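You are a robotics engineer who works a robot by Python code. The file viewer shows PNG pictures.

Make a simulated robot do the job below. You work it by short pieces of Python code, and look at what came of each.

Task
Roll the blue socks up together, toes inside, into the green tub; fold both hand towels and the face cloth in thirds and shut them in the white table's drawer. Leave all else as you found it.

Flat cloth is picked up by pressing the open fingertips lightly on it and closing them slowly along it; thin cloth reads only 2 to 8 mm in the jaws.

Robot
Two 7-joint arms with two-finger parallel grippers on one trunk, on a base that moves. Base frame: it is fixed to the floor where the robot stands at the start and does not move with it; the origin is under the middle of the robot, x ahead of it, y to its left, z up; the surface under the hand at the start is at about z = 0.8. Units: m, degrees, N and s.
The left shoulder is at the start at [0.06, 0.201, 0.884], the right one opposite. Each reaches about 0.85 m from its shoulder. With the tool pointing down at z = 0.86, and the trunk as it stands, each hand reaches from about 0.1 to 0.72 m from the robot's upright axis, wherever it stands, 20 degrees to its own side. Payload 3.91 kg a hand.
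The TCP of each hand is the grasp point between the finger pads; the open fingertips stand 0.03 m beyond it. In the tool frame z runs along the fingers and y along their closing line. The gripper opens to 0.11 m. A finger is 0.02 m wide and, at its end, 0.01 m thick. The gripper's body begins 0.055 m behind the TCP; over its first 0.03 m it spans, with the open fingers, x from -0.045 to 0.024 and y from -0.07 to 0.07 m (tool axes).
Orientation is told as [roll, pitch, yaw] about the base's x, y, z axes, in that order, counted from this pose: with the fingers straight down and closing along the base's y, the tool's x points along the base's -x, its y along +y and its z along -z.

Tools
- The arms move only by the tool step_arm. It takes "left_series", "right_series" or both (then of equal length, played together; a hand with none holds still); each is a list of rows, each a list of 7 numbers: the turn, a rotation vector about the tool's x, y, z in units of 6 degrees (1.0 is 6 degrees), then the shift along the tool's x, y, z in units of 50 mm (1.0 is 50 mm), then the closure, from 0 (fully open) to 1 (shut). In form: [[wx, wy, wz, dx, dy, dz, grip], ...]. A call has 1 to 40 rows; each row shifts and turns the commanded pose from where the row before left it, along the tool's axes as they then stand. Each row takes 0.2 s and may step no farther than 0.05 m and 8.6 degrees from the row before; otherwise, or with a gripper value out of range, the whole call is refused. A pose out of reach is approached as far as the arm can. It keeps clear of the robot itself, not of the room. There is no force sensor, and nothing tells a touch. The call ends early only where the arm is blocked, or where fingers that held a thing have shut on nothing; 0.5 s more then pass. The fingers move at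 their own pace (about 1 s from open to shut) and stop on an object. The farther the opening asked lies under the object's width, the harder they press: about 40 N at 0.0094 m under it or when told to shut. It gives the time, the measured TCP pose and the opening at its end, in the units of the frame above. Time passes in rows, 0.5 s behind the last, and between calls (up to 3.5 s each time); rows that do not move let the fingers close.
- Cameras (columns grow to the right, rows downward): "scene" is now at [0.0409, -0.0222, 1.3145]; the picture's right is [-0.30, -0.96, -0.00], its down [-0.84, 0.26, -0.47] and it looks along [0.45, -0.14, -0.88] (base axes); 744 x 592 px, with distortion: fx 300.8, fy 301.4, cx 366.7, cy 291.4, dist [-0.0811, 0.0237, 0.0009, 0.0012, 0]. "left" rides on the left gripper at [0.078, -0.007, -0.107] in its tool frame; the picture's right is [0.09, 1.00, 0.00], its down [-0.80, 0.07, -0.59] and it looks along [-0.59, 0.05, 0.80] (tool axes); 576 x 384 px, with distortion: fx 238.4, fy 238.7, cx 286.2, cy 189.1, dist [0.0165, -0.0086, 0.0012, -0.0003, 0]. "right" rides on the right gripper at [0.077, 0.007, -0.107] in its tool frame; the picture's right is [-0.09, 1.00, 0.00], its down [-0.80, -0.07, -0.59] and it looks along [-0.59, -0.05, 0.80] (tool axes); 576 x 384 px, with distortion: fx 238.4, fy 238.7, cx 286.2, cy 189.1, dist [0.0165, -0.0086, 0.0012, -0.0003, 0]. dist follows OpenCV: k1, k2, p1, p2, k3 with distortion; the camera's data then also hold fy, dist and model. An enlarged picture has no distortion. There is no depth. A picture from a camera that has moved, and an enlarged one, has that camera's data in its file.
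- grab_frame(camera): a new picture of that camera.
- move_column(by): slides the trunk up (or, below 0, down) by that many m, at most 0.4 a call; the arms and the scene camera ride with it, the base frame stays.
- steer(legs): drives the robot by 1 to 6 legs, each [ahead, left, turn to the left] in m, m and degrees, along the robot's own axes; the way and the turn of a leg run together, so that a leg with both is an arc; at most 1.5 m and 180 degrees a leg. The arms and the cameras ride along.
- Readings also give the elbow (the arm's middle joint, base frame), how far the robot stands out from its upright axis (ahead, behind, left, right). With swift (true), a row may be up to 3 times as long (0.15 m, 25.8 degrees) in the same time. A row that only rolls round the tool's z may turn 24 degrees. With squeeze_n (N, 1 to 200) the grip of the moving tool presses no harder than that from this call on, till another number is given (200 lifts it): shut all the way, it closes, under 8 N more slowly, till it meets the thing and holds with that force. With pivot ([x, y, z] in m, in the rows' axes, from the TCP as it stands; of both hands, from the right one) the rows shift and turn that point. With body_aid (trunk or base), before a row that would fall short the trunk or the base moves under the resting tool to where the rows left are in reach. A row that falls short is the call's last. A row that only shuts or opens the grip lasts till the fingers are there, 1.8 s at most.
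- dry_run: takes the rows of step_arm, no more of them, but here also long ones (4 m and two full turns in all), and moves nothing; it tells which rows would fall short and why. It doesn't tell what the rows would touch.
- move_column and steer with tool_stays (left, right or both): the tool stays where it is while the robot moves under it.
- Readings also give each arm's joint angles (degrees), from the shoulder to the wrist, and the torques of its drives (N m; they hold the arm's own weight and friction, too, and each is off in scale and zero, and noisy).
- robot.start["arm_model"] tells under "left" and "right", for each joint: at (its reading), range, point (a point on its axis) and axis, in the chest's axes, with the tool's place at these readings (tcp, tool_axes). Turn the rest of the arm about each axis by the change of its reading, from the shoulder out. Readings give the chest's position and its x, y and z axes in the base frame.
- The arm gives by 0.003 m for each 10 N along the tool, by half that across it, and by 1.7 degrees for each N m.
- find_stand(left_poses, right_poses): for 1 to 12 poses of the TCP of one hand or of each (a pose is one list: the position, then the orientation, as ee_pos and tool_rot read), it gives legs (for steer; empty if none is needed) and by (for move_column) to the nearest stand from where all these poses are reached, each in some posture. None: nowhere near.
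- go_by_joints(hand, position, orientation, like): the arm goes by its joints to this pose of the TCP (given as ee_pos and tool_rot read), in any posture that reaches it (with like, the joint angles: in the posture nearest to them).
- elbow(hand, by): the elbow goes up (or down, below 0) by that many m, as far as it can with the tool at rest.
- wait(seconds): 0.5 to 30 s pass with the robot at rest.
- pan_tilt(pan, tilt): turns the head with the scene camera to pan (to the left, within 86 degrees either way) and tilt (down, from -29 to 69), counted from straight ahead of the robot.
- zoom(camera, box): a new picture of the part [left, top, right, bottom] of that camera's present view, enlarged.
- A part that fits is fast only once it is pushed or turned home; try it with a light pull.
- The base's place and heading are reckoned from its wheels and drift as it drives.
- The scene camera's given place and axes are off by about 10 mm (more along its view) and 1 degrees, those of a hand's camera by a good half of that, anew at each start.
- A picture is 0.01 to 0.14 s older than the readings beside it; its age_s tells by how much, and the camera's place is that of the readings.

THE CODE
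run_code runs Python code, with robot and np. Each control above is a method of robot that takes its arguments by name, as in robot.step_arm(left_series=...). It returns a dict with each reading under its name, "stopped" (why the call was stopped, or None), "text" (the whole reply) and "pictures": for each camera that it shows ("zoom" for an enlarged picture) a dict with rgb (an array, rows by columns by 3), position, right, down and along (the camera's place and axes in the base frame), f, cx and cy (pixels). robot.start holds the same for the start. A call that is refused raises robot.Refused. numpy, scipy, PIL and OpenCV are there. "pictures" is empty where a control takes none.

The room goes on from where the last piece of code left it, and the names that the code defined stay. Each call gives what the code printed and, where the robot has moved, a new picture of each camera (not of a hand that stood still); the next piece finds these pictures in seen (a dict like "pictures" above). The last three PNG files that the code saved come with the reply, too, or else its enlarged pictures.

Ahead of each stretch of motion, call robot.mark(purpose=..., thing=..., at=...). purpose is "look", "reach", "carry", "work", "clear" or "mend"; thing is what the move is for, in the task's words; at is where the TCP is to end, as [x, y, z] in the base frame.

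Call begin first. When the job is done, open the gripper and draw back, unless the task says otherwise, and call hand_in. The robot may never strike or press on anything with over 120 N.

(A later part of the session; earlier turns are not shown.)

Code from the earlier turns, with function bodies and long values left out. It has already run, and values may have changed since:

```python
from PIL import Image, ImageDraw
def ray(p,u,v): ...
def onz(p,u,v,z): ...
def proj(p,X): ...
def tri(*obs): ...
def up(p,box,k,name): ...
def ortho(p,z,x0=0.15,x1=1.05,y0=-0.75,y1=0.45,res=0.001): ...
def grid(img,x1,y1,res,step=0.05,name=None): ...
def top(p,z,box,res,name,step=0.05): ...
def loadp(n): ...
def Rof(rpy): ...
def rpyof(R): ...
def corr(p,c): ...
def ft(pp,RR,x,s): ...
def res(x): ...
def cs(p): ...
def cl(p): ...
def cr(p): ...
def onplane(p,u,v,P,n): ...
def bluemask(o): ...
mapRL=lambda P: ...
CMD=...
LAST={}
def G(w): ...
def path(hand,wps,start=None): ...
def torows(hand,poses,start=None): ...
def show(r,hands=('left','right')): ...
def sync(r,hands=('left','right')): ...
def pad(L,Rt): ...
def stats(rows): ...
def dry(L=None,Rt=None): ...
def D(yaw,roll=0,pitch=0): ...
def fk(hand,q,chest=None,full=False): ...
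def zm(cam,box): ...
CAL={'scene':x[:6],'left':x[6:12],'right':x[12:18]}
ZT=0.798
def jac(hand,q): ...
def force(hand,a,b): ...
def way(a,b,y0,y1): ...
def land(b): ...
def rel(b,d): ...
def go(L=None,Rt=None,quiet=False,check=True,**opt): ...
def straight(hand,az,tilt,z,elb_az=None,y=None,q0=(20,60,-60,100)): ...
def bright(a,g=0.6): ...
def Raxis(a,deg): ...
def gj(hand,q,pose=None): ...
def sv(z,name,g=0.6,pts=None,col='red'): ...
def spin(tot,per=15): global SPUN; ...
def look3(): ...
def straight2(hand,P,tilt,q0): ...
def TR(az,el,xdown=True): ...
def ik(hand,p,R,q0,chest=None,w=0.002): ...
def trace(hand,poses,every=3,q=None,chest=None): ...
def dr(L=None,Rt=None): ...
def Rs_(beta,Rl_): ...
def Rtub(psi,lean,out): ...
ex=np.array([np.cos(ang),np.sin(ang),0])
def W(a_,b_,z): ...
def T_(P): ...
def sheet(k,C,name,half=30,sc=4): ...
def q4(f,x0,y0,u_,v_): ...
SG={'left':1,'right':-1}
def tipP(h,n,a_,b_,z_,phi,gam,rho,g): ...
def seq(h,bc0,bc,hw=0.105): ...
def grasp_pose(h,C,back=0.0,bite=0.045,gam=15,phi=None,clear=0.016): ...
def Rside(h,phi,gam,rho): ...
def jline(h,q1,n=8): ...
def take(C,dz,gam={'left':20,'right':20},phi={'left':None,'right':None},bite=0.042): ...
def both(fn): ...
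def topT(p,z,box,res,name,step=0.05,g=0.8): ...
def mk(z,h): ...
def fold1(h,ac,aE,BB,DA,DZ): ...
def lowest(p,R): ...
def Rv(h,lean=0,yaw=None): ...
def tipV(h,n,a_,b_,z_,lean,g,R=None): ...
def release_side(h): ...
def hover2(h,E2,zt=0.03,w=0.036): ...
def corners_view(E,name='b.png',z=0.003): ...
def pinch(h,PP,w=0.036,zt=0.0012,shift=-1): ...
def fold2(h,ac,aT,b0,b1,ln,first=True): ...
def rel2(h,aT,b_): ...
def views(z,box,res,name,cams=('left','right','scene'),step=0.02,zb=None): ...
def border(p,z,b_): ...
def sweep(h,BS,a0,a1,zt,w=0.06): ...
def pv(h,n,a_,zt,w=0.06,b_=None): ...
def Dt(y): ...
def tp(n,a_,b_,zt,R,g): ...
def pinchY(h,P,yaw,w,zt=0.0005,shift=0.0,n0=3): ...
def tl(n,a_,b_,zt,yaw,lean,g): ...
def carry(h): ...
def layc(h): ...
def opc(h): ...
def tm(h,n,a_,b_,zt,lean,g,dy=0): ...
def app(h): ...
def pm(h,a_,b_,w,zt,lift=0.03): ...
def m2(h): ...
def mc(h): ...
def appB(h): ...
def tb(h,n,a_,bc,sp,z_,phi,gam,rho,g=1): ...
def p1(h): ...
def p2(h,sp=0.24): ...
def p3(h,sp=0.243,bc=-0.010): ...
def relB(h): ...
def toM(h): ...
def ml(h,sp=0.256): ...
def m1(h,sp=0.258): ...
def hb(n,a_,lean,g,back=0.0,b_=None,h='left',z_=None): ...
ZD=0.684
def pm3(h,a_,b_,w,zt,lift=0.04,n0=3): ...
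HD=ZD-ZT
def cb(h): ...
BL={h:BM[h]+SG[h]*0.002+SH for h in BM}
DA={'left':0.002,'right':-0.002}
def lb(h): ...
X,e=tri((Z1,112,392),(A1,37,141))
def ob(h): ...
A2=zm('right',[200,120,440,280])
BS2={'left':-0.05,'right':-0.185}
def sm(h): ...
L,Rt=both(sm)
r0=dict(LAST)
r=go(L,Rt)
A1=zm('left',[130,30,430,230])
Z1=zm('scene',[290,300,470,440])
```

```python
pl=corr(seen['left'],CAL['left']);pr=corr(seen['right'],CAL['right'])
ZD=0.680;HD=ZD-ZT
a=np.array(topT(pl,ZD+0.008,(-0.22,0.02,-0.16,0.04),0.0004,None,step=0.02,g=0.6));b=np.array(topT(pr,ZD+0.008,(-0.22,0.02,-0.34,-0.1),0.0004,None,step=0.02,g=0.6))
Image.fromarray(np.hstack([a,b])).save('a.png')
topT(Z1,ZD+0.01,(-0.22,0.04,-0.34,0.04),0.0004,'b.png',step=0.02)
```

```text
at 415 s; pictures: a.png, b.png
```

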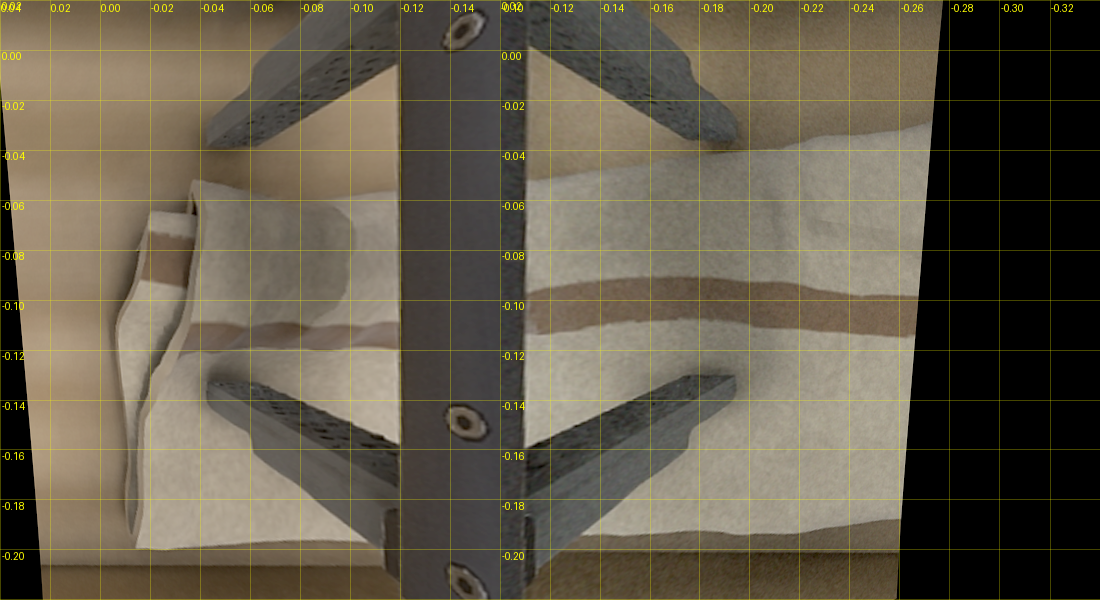

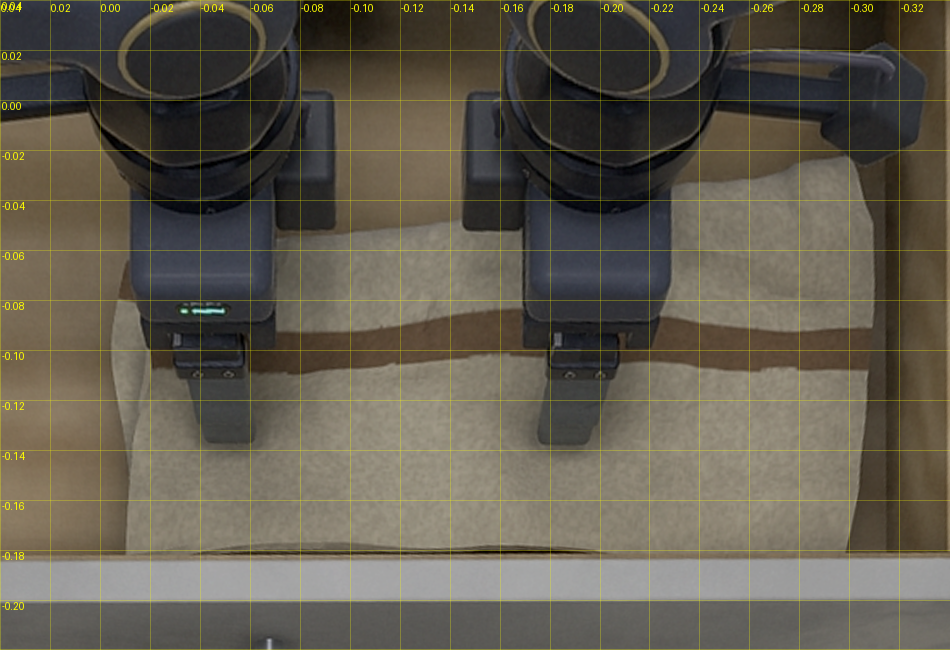

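```python
h='left';b=-0.066
L=path(h,[tm(h,3,-0.088,-0.055,HD+0.048,0,G(0.08)),tm(h,3,-0.105,b,HD+0.048,0,G(0.05)),tm(h,5,-0.105,b,HD+0.005,0,G(0.05)),tm(h,1,-0.1045,b,HD+0.005,0,G(0.054)),tm(h,5,-0.09,b,HD+0.005,0,G(0.082)),tm(h,1,-0.09,b,HD+0.0055,0,G(0.082))])
robot.mark(purpose='mend',thing='beige hand towel',at=[float(v) for v in L[-1][0]])
r0=dict(LAST);r=go(L);print(force('left',r0,r))
A1=zm('left',[90,20,430,247]);sv(A1,'b.png',0.8)
pl=corr(robot.grab_frame(camera='left')['pictures']['left'],CAL['left']);pr=corr(robot.grab_frame(camera='right')['pictures']['right'],CAL['right'])
a=np.array(topT(pl,ZD+0.008,(-0.22,0.02,-0.16,0.04),0.0004,None,step=0.02,g=0.6));b=np.array(topT(pr,ZD+0.008,(-0.22,0.02,-0.34,-0.1),0.0004,None,step=0.02,g=0.6))
Image.fromarray(np.hstack([a,b])).save('a.png')
```

```text
t 418.8 stopped: None
left [ 0.2095 -0.2519  0.721 ] [-0.4, 0.1, -85.4] open 0.0818 err [-0.0022 -0.002   0.0055] 0.4 
   q [20.3, 85.7, 49.7, 100.0, -96.5, 69.5, -8.7] tau [-2.51, -11.34, 2.12, -0.7, -0.83, -0.03, -0.13] elb [0.143, 0.032, 1.037]
[-0.8 -1.7  8.4]
at 419 s; pictures: scene, left, b.png, a.png
```

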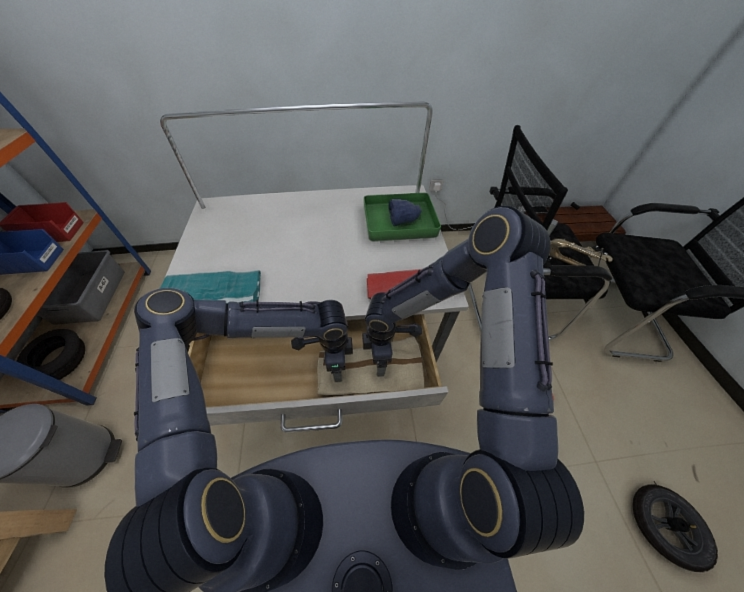

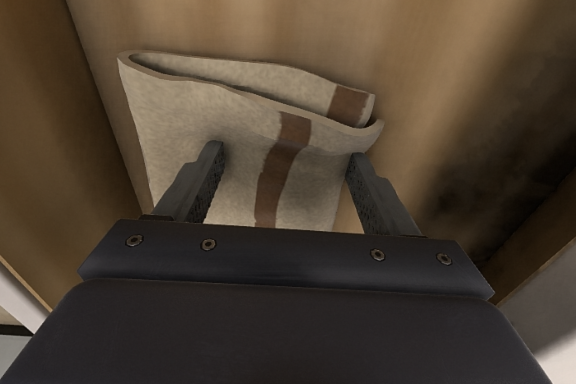

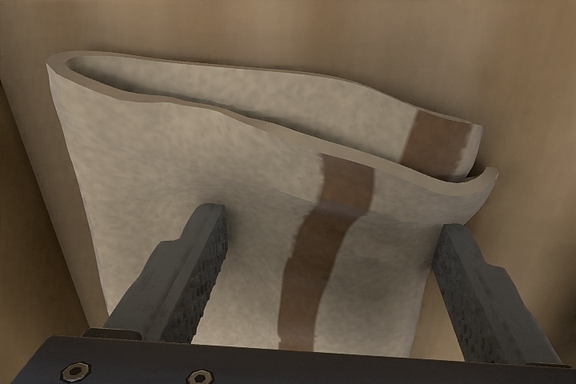

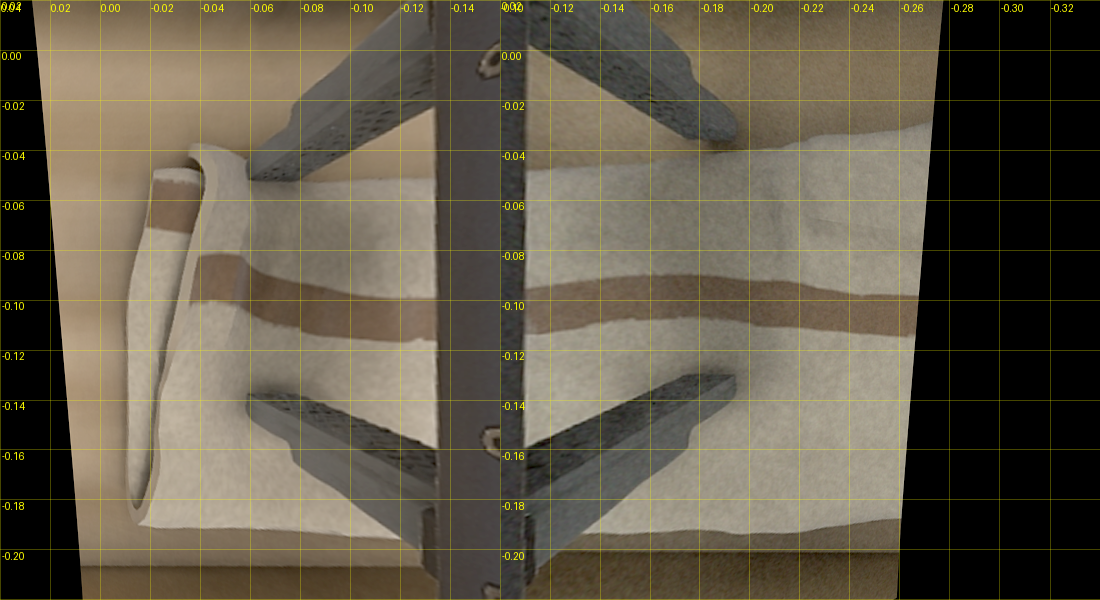

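```python
L=path('left',[tm('left',4,-0.092,-0.066,HD+0.05,0,G(0.07))])
Rt=path('right',[tm('right',4,-0.083,-0.19,HD+0.06,0,G(0.08))])
robot.mark(purpose='clear',thing='beige hand towel',at=[float(v) for v in L[-1][0]])
r=go(L,Rt)
A1=zm('left',[130,50,390,223]);sv(A1,'b.png',0.7)
pl=corr(robot.grab_frame(camera='left')['pictures']['left'],CAL['left']);pr=corr(robot.grab_frame(camera='right')['pictures']['right'],CAL['right'])
a=np.array(topT(pl,ZD+0.008,(-0.22,0.02,-0.16,0.04),0.0004,None,step=0.02,g=0.6));b=np.array(topT(pr,ZD+0.008,(-0.22,0.02,-0.34,-0.1),0.0004,None,step=0.02,g=0.6))
Image.fromarray(np.hstack([a,b])).save('a.png')
```

```text
t 420.3 stopped: None
left [ 0.2078 -0.2504  0.7614] [0.0, -0.1, -85.4] open 0.0689 err [-0.0019 -0.0004  0.0014] 0.1 
   q [20.2, 81.2, 53.6, 103.4, -92.8, 72.4, -8.1] tau [-3.96, -13.5, 5.65, 0.75, -0.06, -0.03, -0.1] elb [0.14, 0.04, 1.062]
right [ 0.2262 -0.373   0.7711] [-0.3, -0.1, 94.5] open 0.0795 err [-0.0022 -0.0001  0.0011] 0.3 
   q [1.4, 57.6, 16.9, 106.8, -63.6, 38.6, -23.7] tau [-5.47, -14.39, 3.19, -0.93, -0.05, -0.03, -0.01] elb [0.158, -0.558, 1.22]
at 420 s; pictures: scene, right, left, b.png, a.png
```

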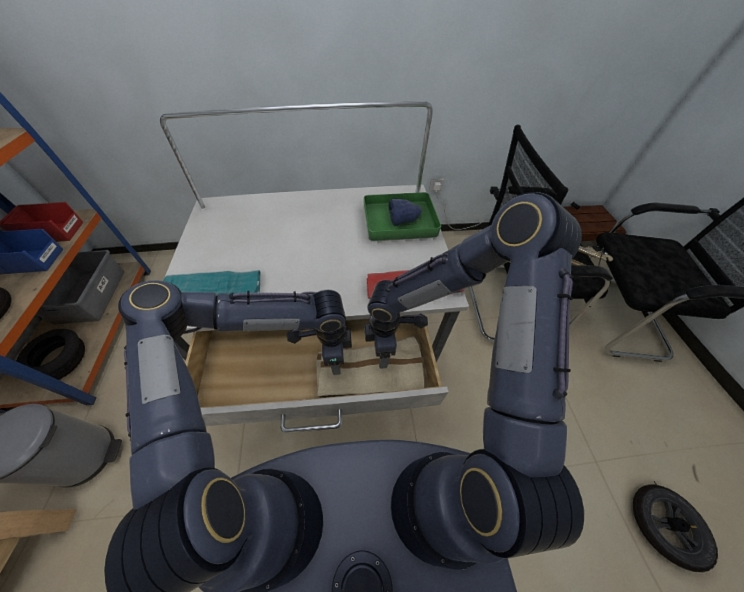

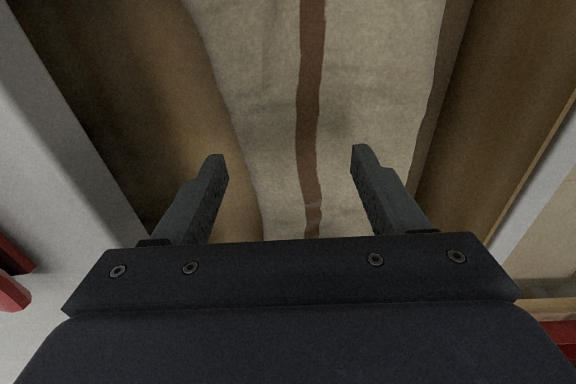

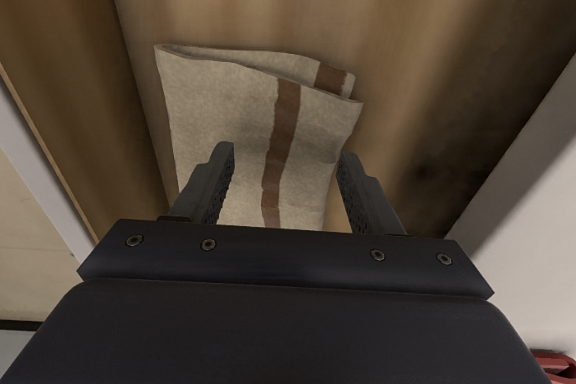

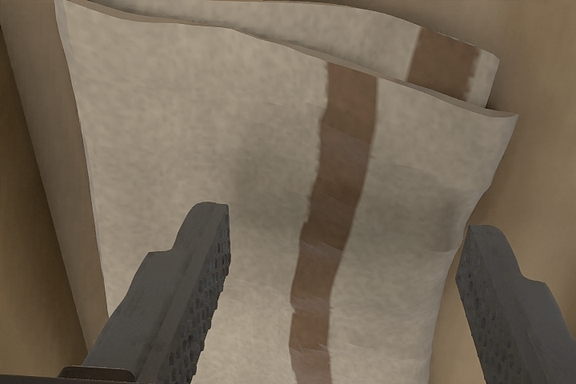

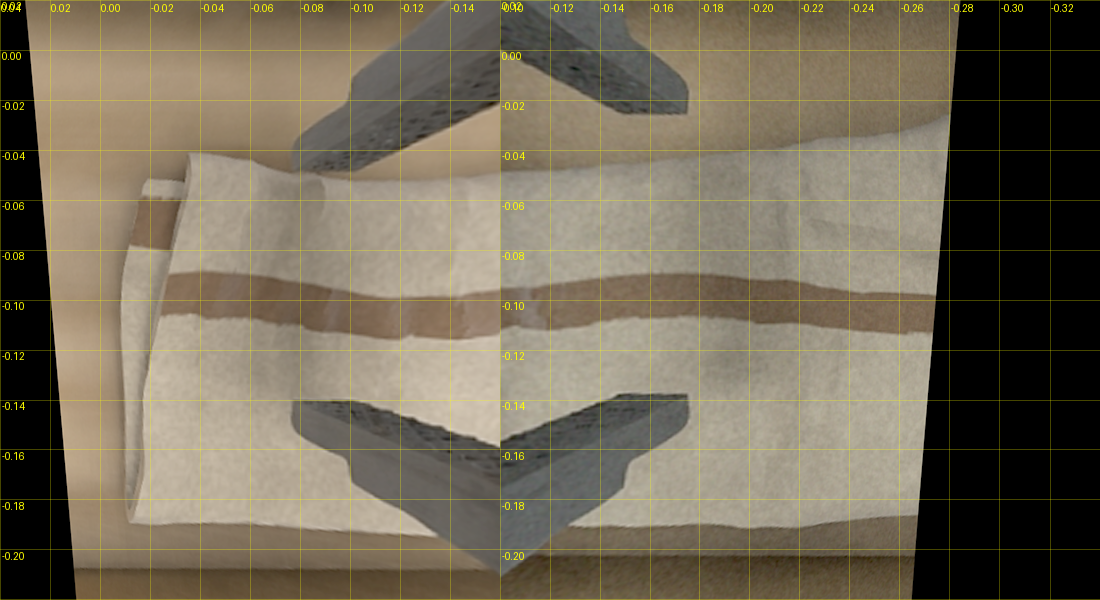

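```python
A1=zm('left',[290,45,386,125]);sv(A1,'a.png',0.55)
Z1=zm('scene',[305,325,435,420]);sv(Z1,'b.png',0.8)
```

```text
at 420 s; pictures: a.png, b.png
```

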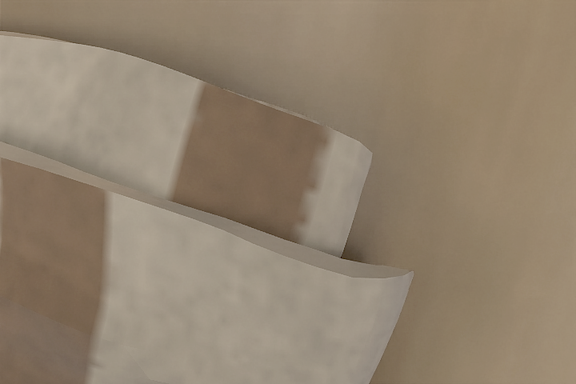

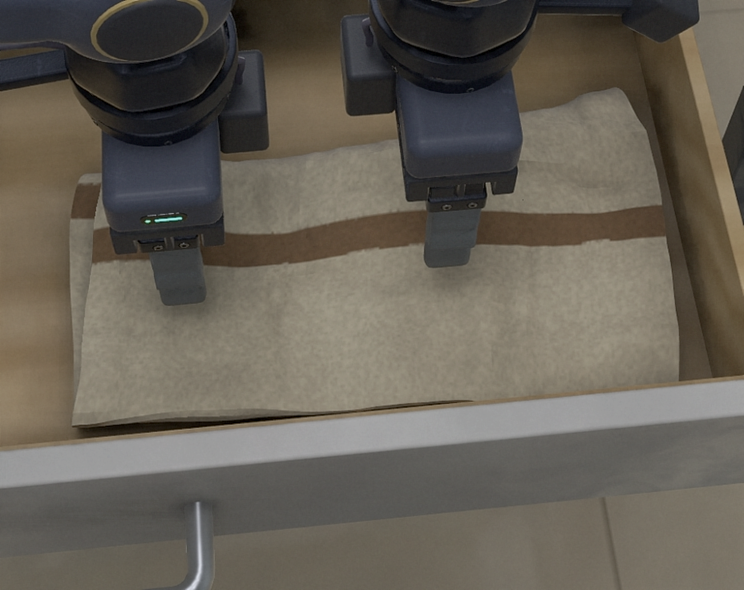

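```python
BS2={'left':-0.055,'right':-0.225}
def sl_(h):
    b=BS2[h]
    return [tm(h,4,-0.131,b,HD+0.03,0,G(0.02)),tm(h,3,-0.131,b,HD+0.0075,0,G(0.02)),tm(h,6,-0.138,b+0.06,HD+0.0075,0,G(0.02))]
L,Rt=both(sl_)
robot.mark(purpose='mend',thing='beige hand towel',at=[float(v) for v in L[-1][0]])
r0=dict(LAST);r=go(L,Rt);print(force('left',r0,r),force('right',r0,r))
def dv(box=(-0.22,0.02),bl=(-0.1,0.1),br=(-0.28,-0.06),z=ZD+0.008):
    pl=corr(robot.grab_frame(camera='left')['pictures']['left'],CAL['left']);pr=corr(robot.grab_frame(camera='right')['pictures']['right'],CAL['right'])
    a=np.array(topT(pl,z,box+bl,0.0004,None,step=0.02,g=0.6));b=np.array(topT(pr,z,box+br,0.0004,None,step=0.02,g=0.6))
    Image.fromarray(np.hstack([a,b])).save('a.png')
dv()
```

```text
t 423.3 stopped: None
left [ 0.1576 -0.1864  0.722 ] [0.2, -0.6, -85.6] open 0.0199 err [-0.0006 -0.0036  0.0045] 0.6 
   q [31.6, 79.1, 46.7, 115.0, -101.9, 65.7, -5.7] tau [-1.26, -11.04, 0.45, 0.68, 0.11, 0.92, -0.18] elb [0.105, 0.097, 1.053]
right [ 0.1703 -0.3545  0.722 ] [-0.3, 0.3, 94.5] open 0.0204 err [-0.0013 -0.0022  0.0045] 0.4 
   q [-6.5, 64.7, 9.5, 112.6, -77.7, 29.3, -2.4] tau [-4.89, -9.77, 3.1, -0.01, 0.16, -0.89, -0.03] elb [0.172, -0.505, 1.2]
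[ 3.1 -3.9 13.8] [ 1.8 -3.3 12.7]
at 423 s; pictures: scene, right, left, a.png
```

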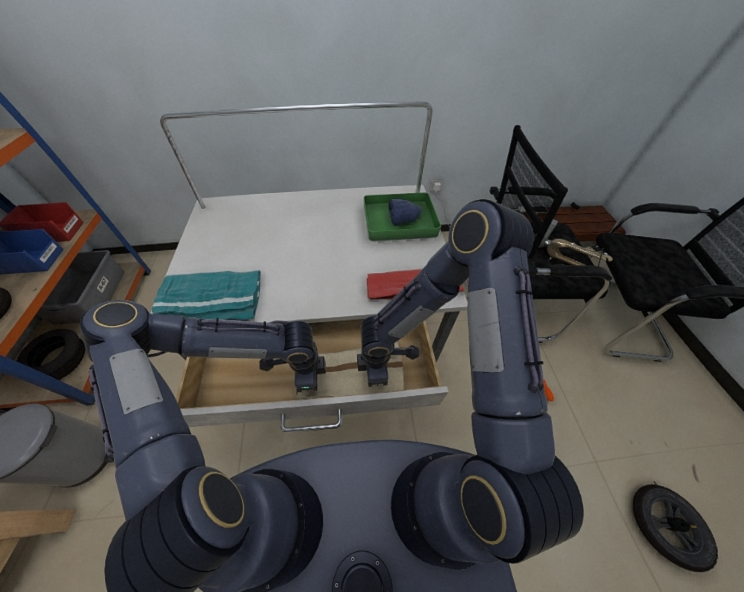

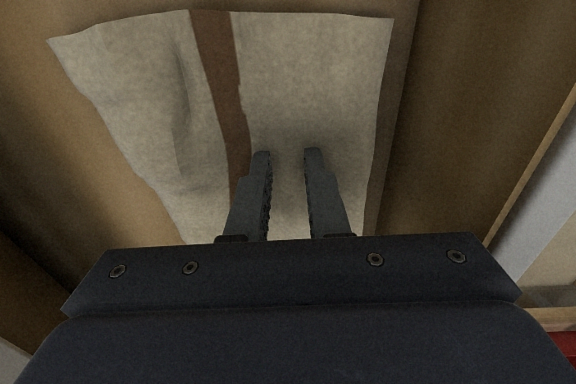

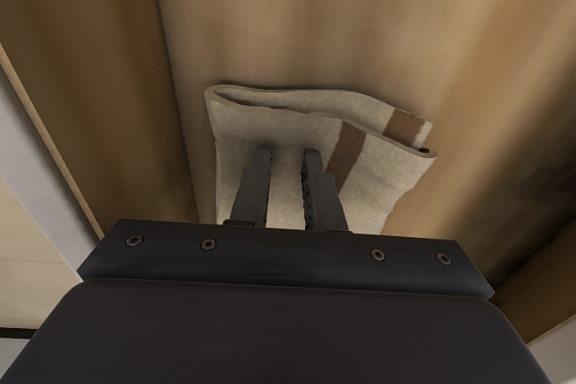

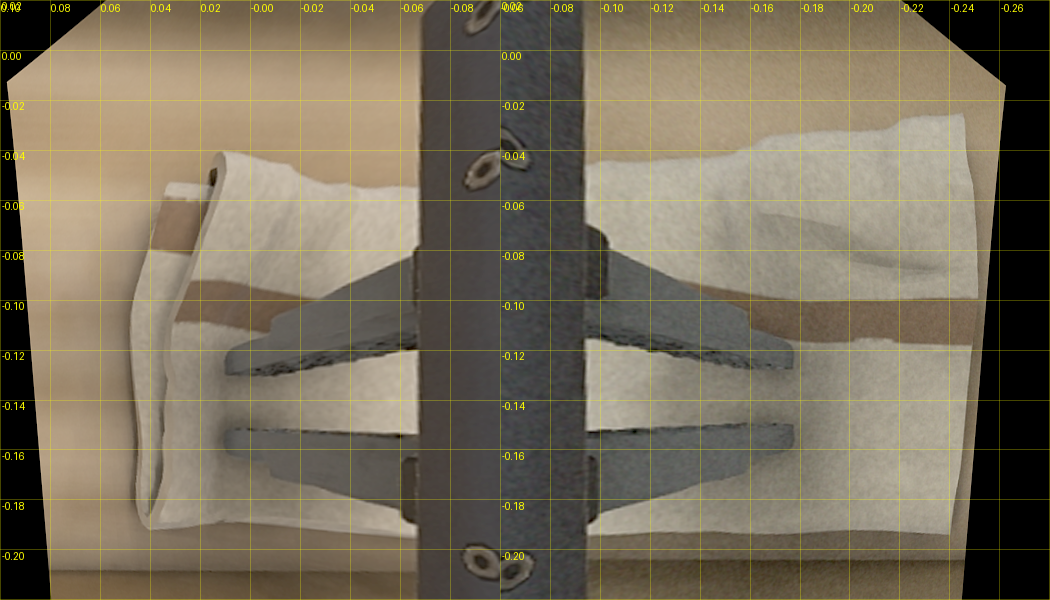

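```python
A1=zm('left',[340,85,450,175]);sv(A1,'a.png',0.55)
Z1=zm('scene',[285,330,375,400]);sv(Z1,'b.png',0.8)
```

```text
at 423 s; pictures: a.png, b.png
```

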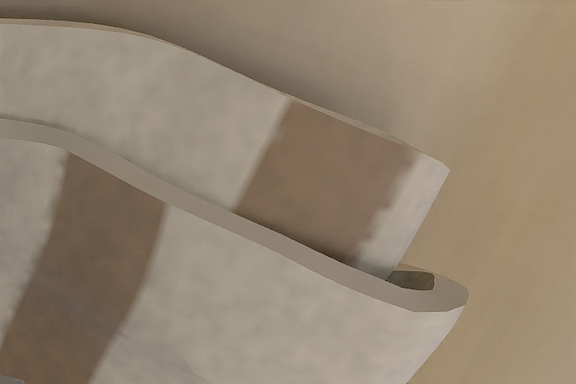

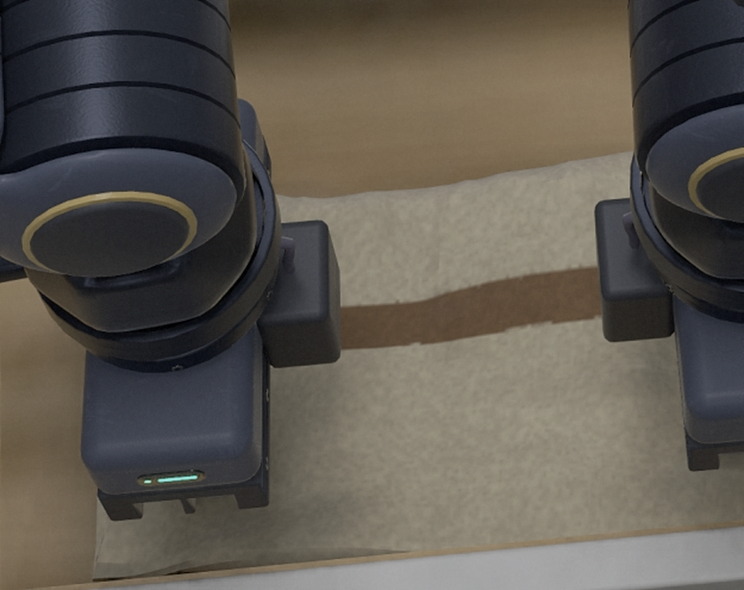

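```python
ZD=0.682;HD=ZD-ZT
BM={'left':-0.008,'right':-0.192};a0=-0.139
def ph(h):
    b=BM[h];w=0.064
    return [tm(h,2,a0,T_(CMD[h][0])[1],HD+0.028,0,G(0.024)),tm(h,3,a0,b,HD+0.03,0,G(w)),tm(h,3,a0,b,HD+0.0055,0,G(w)),tm(h,1,a0,b,HD+0.0055,0,G(w-0.004)),tm(h,7,a0,b,HD+0.0045,0,1),tm(h,1,a0,b,HD+0.0055,0,1),tm(h,4,a0+0.004,b,HD+0.04,0,1)]
L,Rt=both(ph)
robot.mark(purpose='mend',thing='beige hand towel',at=[float(v) for v in L[-1][0]])
r=go(L,Rt)
A1=zm('left',[150,30,450,230]);A2=zm('right',[130,30,430,230])
Image.fromarray(np.hstack([bright(A1['rgb'],0.7),bright(A2['rgb'],0.6)])).save('a.png')
```

```text
t 429.4 stopped: None
left [ 0.1615 -0.1965  0.7532] [0.1, 0.1, -85.3] open 0.014 err [-0.0007 -0.0009  0.0012] 0.2 
   q [29.5, 77.0, 50.7, 115.7, -97.6, 69.2, -5.0] tau [-3.8, -11.83, 4.69, 0.78, -0.15, 0.0, -0.18] elb [0.109, 0.09, 1.07]
right [ 0.1748 -0.3788  0.7531] [-0.1, -0.4, 94.2] open 0.012 err [-0.0019  0.0002  0.0011] 0.5 
   q [-2.6, 57.9, 11.1, 116.0, -73.2, 30.2, -9.6] tau [-4.41, -13.49, 2.68, -0.45, 0.04, 0.2, -0.19] elb [0.157, -0.539, 1.228]
at 429 s; pictures: scene, right, left, a.png
```

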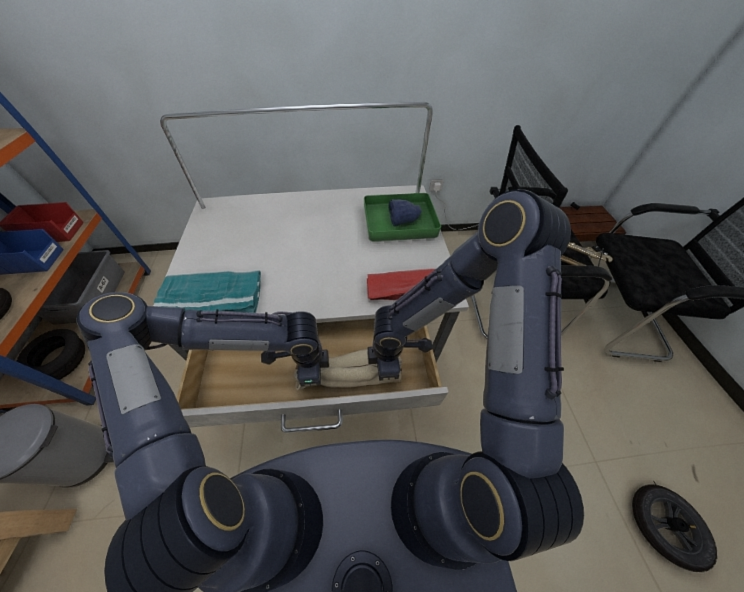

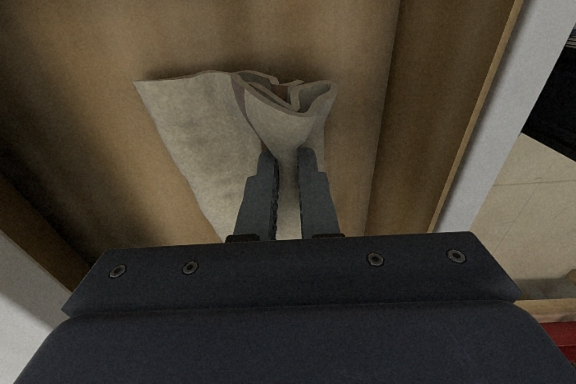

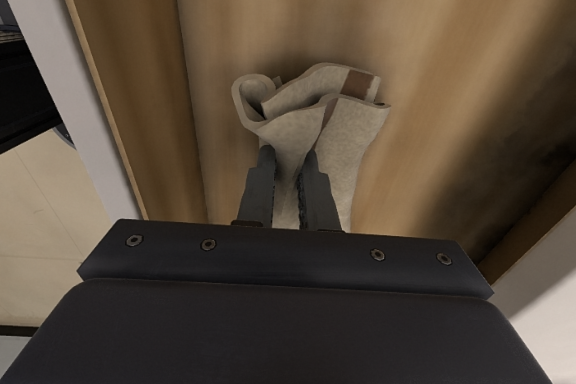

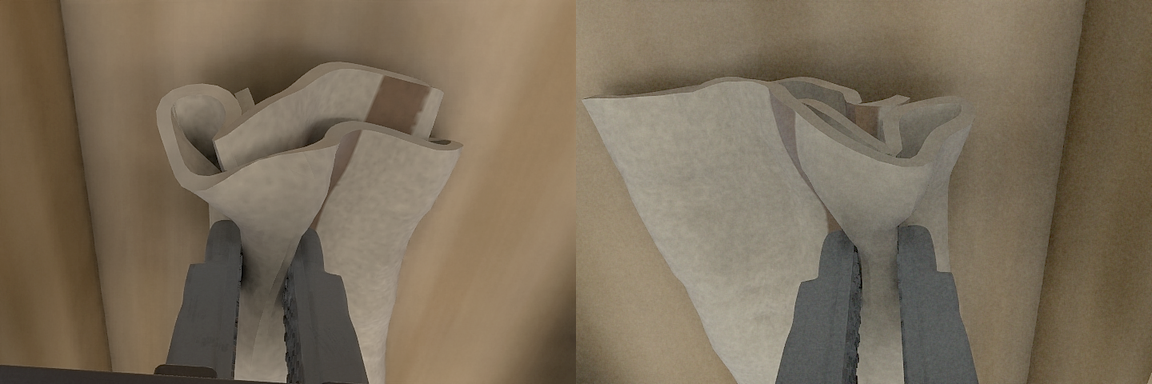

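```python
SH=-0.056;BL={h:BM[h]+SH+SG[h]*0.002 for h in BM}
def hl(h):
    return [tm(h,5,-0.125,BM[h]+SH*0.3,HD+0.125,4,1),tm(h,6,-0.045,BL[h],HD+0.135,12,1)]
L,Rt=both(hl)
robot.mark(purpose='mend',thing='beige hand towel',at=[float(v) for v in L[-1][0]])
r=go(L,Rt)
A1=zm('left',[190,40,400,180]);A2=zm('right',[180,40,390,180])
Image.fromarray(np.hstack([bright(A1['rgb'],0.7),bright(A2['rgb'],0.6)])).save('a.png')
Z1=zm('scene',[290,280,450,410]);sv(Z1,'b.png',0.8)
```

```text
t 432.1 stopped: None
left [ 0.2487 -0.2448  0.8467] [12.0, 0.0, -85.3] open 0.0137 err [-0.0013 -0.002   0.0004] 0.2 
   q [18.2, 70.6, 59.0, 106.0, -93.6, 74.1, -6.4] tau [-3.11, -14.42, 4.98, -0.85, -0.61, 0.25, -0.15] elb [0.129, 0.045, 1.125]
right [ 0.2632 -0.4306  0.8465] [-12.0, -0.3, 94.2] open 0.0118 err [-0.0015 -0.0004  0.0002] 0.4 
   q [6.1, 41.7, 16.7, 113.1, -67.4, 34.5, -26.6] tau [-4.16, -14.14, 2.21, -2.14, -0.41, 0.27, -0.09] elb [0.099, -0.603, 1.282]
at 432 s; pictures: scene, right, left, a.png, b.png
```

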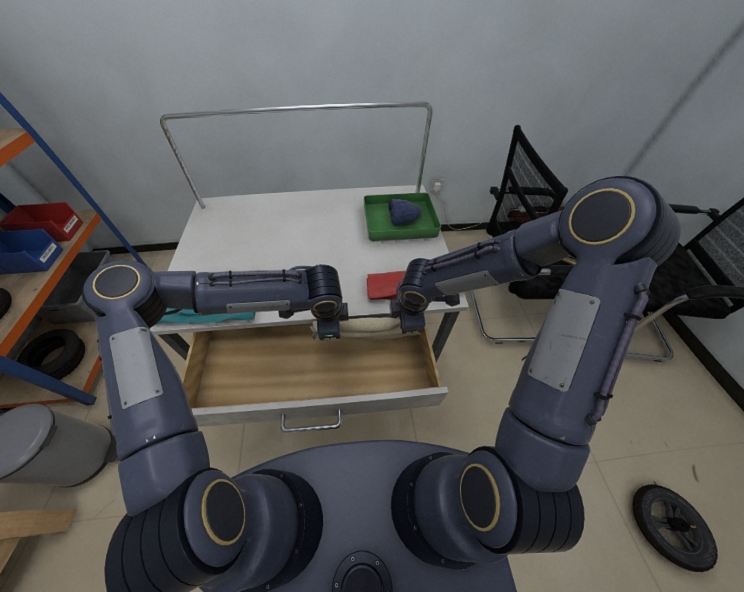

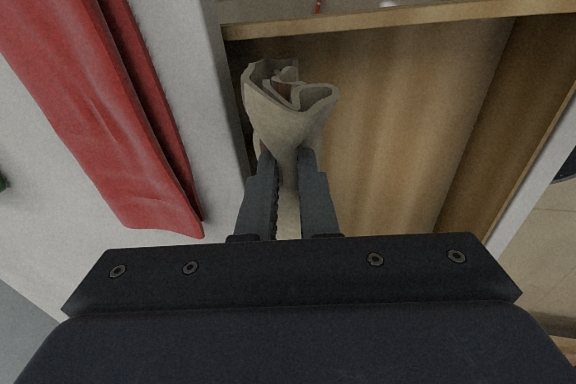

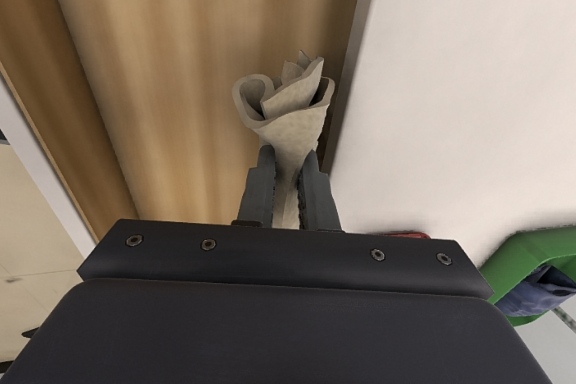

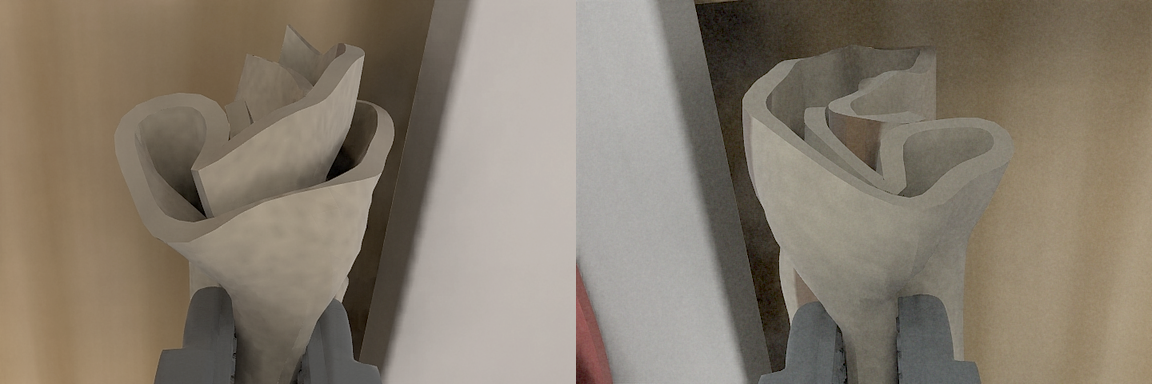

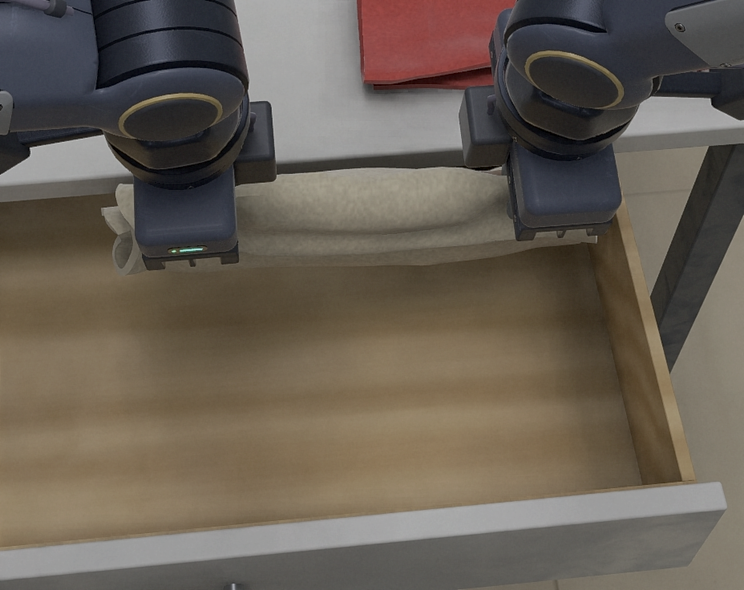

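```python
for aa in(-0.035,-0.045,-0.055):
    print(aa,[T_(onplane(Z1,*u,W(aa,0,0),ex)).round(3)[1:] for u in[(135,273),(260,268),(400,264),(500,250),(595,241)]])
print('R low',tri((Z1,597,241),(A2,933-576,47)),T_(tri((Z1,597,241),(A2,933-576,47))[0]))
Z2=zm('scene',[300,305,350,345]);sv(Z2,'a.png',0.6)
A3=zm('left',[255,40,345,110]);sv(A3,'b.png',0.55)
```

```text
-0.035 [array([-0.017,  0.735]), array([-0.095,  0.728]), array([-0.184,  0.718]), array([-0.248,  0.726]), array([-0.31 ,  0.728])]
-0.045 [array([-0.019,  0.753]), array([-0.095,  0.747]), array([-0.182,  0.737]), array([-0.245,  0.745]), array([-0.305,  0.746])]
-0.055 [array([-0.021,  0.771]), array([-0.095,  0.765]), array([-0.18 ,  0.756]), array([-0.242,  0.763]), array([-0.3  ,  0.765])]
R low (array([ 0.2661, -0.4829,  0.7621]), [0.0006, 0.0006]) [-0.0541 -0.3026  0.7621]
at 436 s; pictures: a.png, b.png
```

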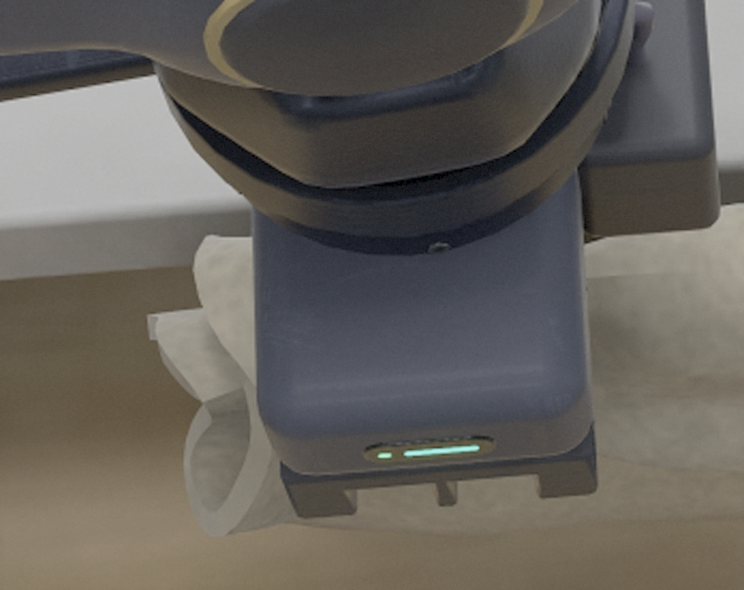

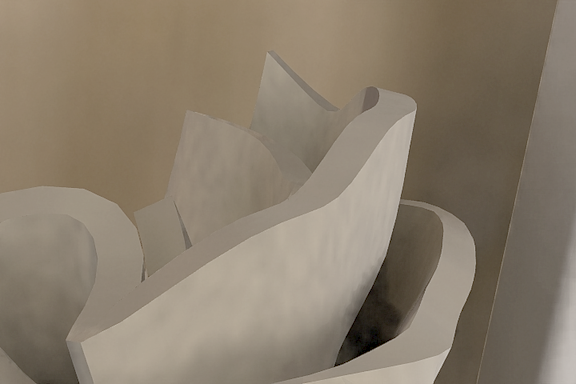

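```python
for nm,u,v in [('inner end',(152,338),(268,52)),('inner end2',(150,318),(268,52)),('inner bulge',(160,314),(405,95)),('outer bulge',(205,238),(470,240))]:
    X,e=tri((Z2,*u),(A3,*v));print(nm,T_(X).round(3),e)
for nm,v in [('inner end',(268,52)),('kink',(335,110)),('outer crease',(187,112)),('bottom hem?',(135,212))]:
    print(nm,[T_(onz(A3,*v,zz)).round(3) for zz in(0.71,0.73,0.75,0.77)])
A4=zm('right',[225,45,330,125]);sv(A4,'a.png',0.5)
Z3=zm('scene',[385,305,440,349]);sv(Z3,'b.png',0.6)
```

```text
inner end [-0.045 -0.003  0.817] [0.0062, 0.0062]
inner end2 [-0.047 -0.003  0.825] [0.0072, 0.0072]
inner bulge [-0.027 -0.005  0.798] [0.0024, 0.0024]
outer bulge [-0.022 -0.016  0.815] [0.0026, 0.0026]
inner end [array([-0.022, -0.01 ,  0.71 ]), array([-0.027, -0.008,  0.73 ]), array([-0.032, -0.006,  0.75 ]), array([-0.037, -0.003,  0.77 ])]
kink [array([-0.009, -0.018,  0.71 ]), array([-0.015, -0.015,  0.73 ]), array([-0.022, -0.012,  0.75 ]), array([-0.028, -0.009,  0.77 ])]
outer crease [array([-0.035, -0.019,  0.71 ]), array([-0.039, -0.016,  0.73 ]), array([-0.043, -0.014,  0.75 ]), array([-0.047, -0.011,  0.77 ])]
bottom hem? [array([-0.043, -0.035,  0.71 ]), array([-0.046, -0.031,  0.73 ]), array([-0.05 , -0.027,  0.75 ]), array([-0.053, -0.023,  0.77 ])]
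at 438 s; pictures: a.png, b.png
```

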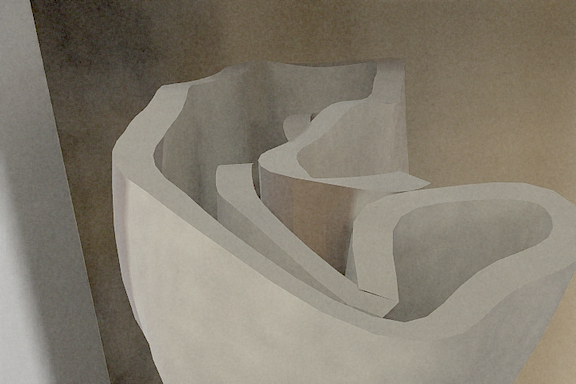

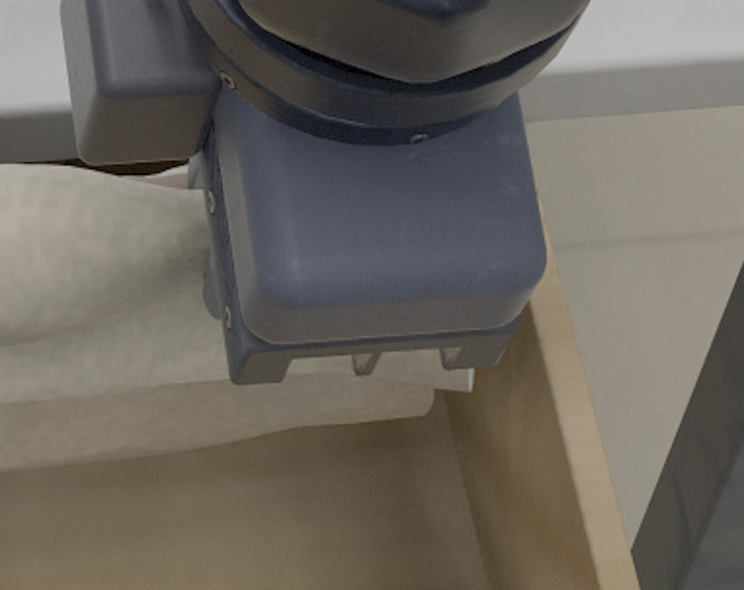

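```python
X,e=tri((Z3,432,412),(A4,400,65));print('R low',T_(X).round(3),e)
L,Rt=both(lambda h:[tm(h,4,-0.036,BL[h],HD+0.114,-6,1),tm(h,2,-0.058,BL[h],HD+0.097,-6,1),tm(h,3,-0.095,BL[h],HD+0.072,-3,1)])
robot.mark(purpose='mend',thing='beige hand towel',at=[float(v) for v in W(-0.12,BL['left'],ZD+0.04)])
r=go(L,Rt)
A1=zm('left',[190,30,430,190]);A2=zm('right',[150,30,390,190])
Image.fromarray(np.hstack([bright(A1['rgb'],0.6),bright(A2['rgb'],0.55)])).save('a.png')
Z1=zm('scene',[290,290,450,420]);sv(Z1,'b.png',0.8)
```

```text
R low [-0.044 -0.299  0.734] [0.0009, 0.0009]
t 440.6 stopped: None
left [ 0.2067 -0.2473  0.7841] [-2.4, -0.2, -85.3] open 0.0137 err [-0.0012 -0.0012  0.0001] 0.7 
   q [20.2, 78.5, 55.6, 103.1, -87.1, 74.1, -10.6] tau [-4.18, -13.58, 5.06, 0.36, 0.14, 0.29, -0.19] elb [0.137, 0.044, 1.077]
right [ 0.2201 -0.4338  0.7843] [2.8, -0.3, 94.3] open 0.0115 err [-0.0026 -0.0002  0.0003] 0.4 
   q [9.5, 51.5, 16.9, 110.0, -58.4, 39.5, -35.4] tau [-4.05, -15.47, 2.79, -1.38, -0.05, 0.55, -0.16] elb [0.137, -0.605, 1.235]
at 441 s; pictures: scene, right, left, a.png, b.png
```

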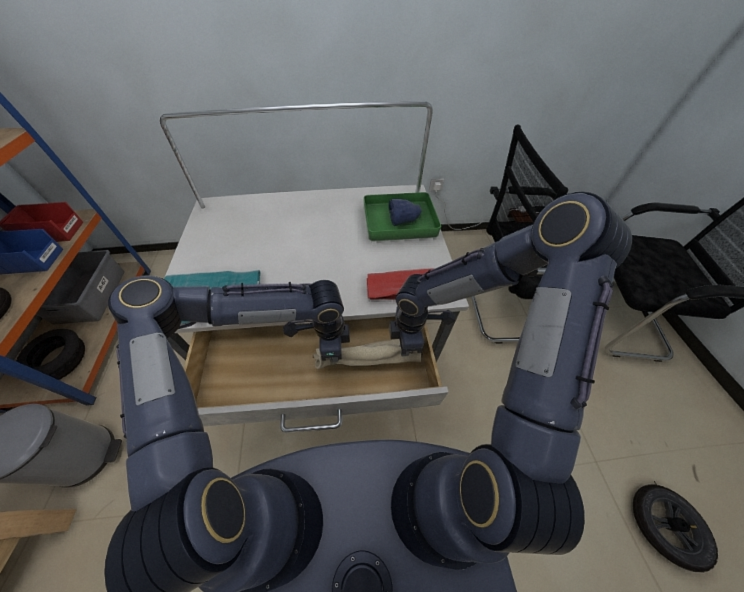

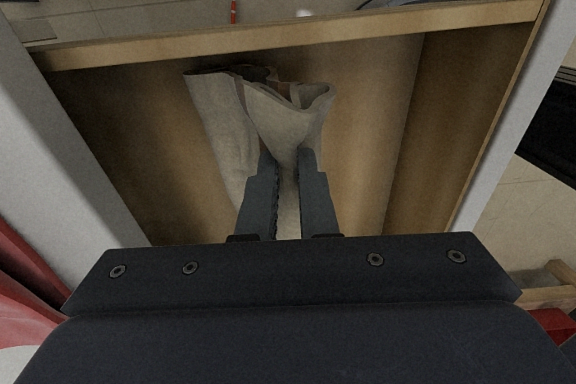

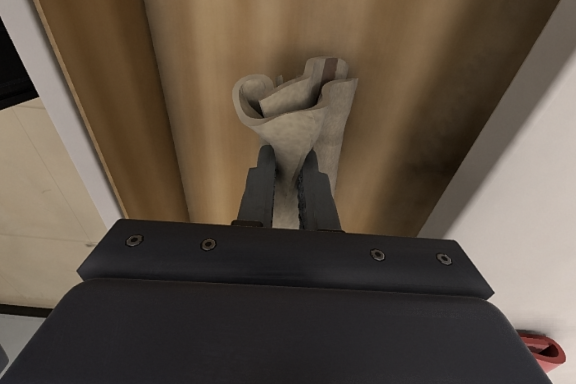

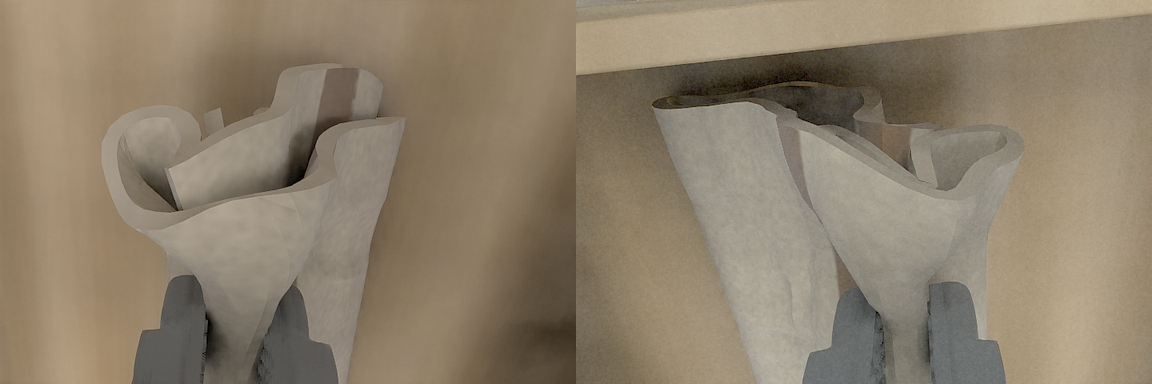

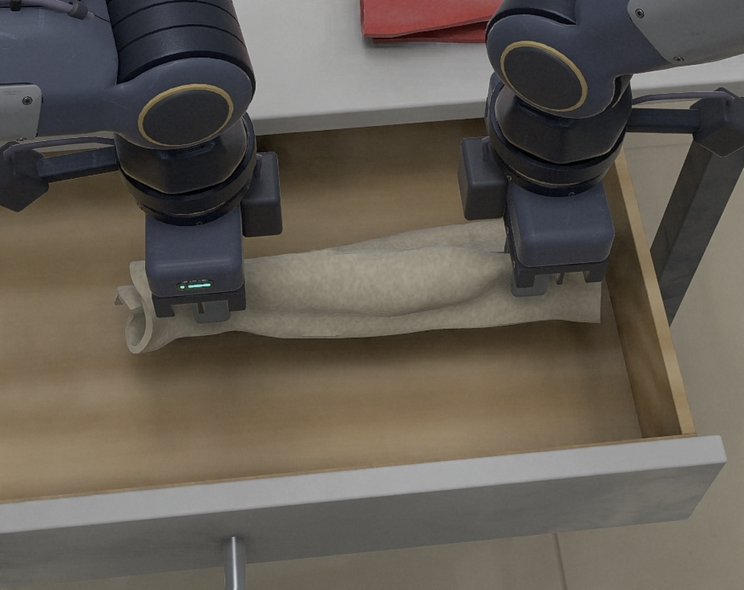

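```python
L=path('left',[tm('left',5,-0.118,BL['left']-0.006,HD+0.112,-6,1)])
Rt=path('right',[tm('right',5,-0.102,BL['right'],HD+0.06,-2,1)])
r=go(L,Rt)
A1=zm('left',[190,30,430,190]);A2=zm('right',[150,30,390,190])
Image.fromarray(np.hstack([bright(A1['rgb'],0.6),bright(A2['rgb'],0.55)])).save('a.png')
Z1=zm('scene',[290,290,450,420]);sv(Z1,'b.png',0.8)
```

```text
t 442.4 stopped: None
left [ 0.185  -0.2563  0.824 ] [-5.1, -0.1, -85.4] open 0.0137 err [-0.002  -0.0025  0.0002] 0.9 
   q [19.1, 75.4, 60.1, 106.0, -80.7, 78.2, -8.9] tau [-2.93, -14.75, 5.09, -0.27, 0.26, 1.04, -0.11] elb [0.135, 0.043, 1.096]
right [ 0.2134 -0.4328  0.7733] [2.0, -0.3, 94.7] open 0.0115 err [-0.0018  0.0014  0.0013] 0.4 
   q [8.3, 52.5, 14.8, 111.5, -61.5, 36.4, -32.2] tau [-3.18, -14.0, 0.24, -1.37, -0.57, 0.98, -0.08] elb [0.141, -0.598, 1.233]
at 442 s; pictures: scene, right, left, a.png, b.png
```

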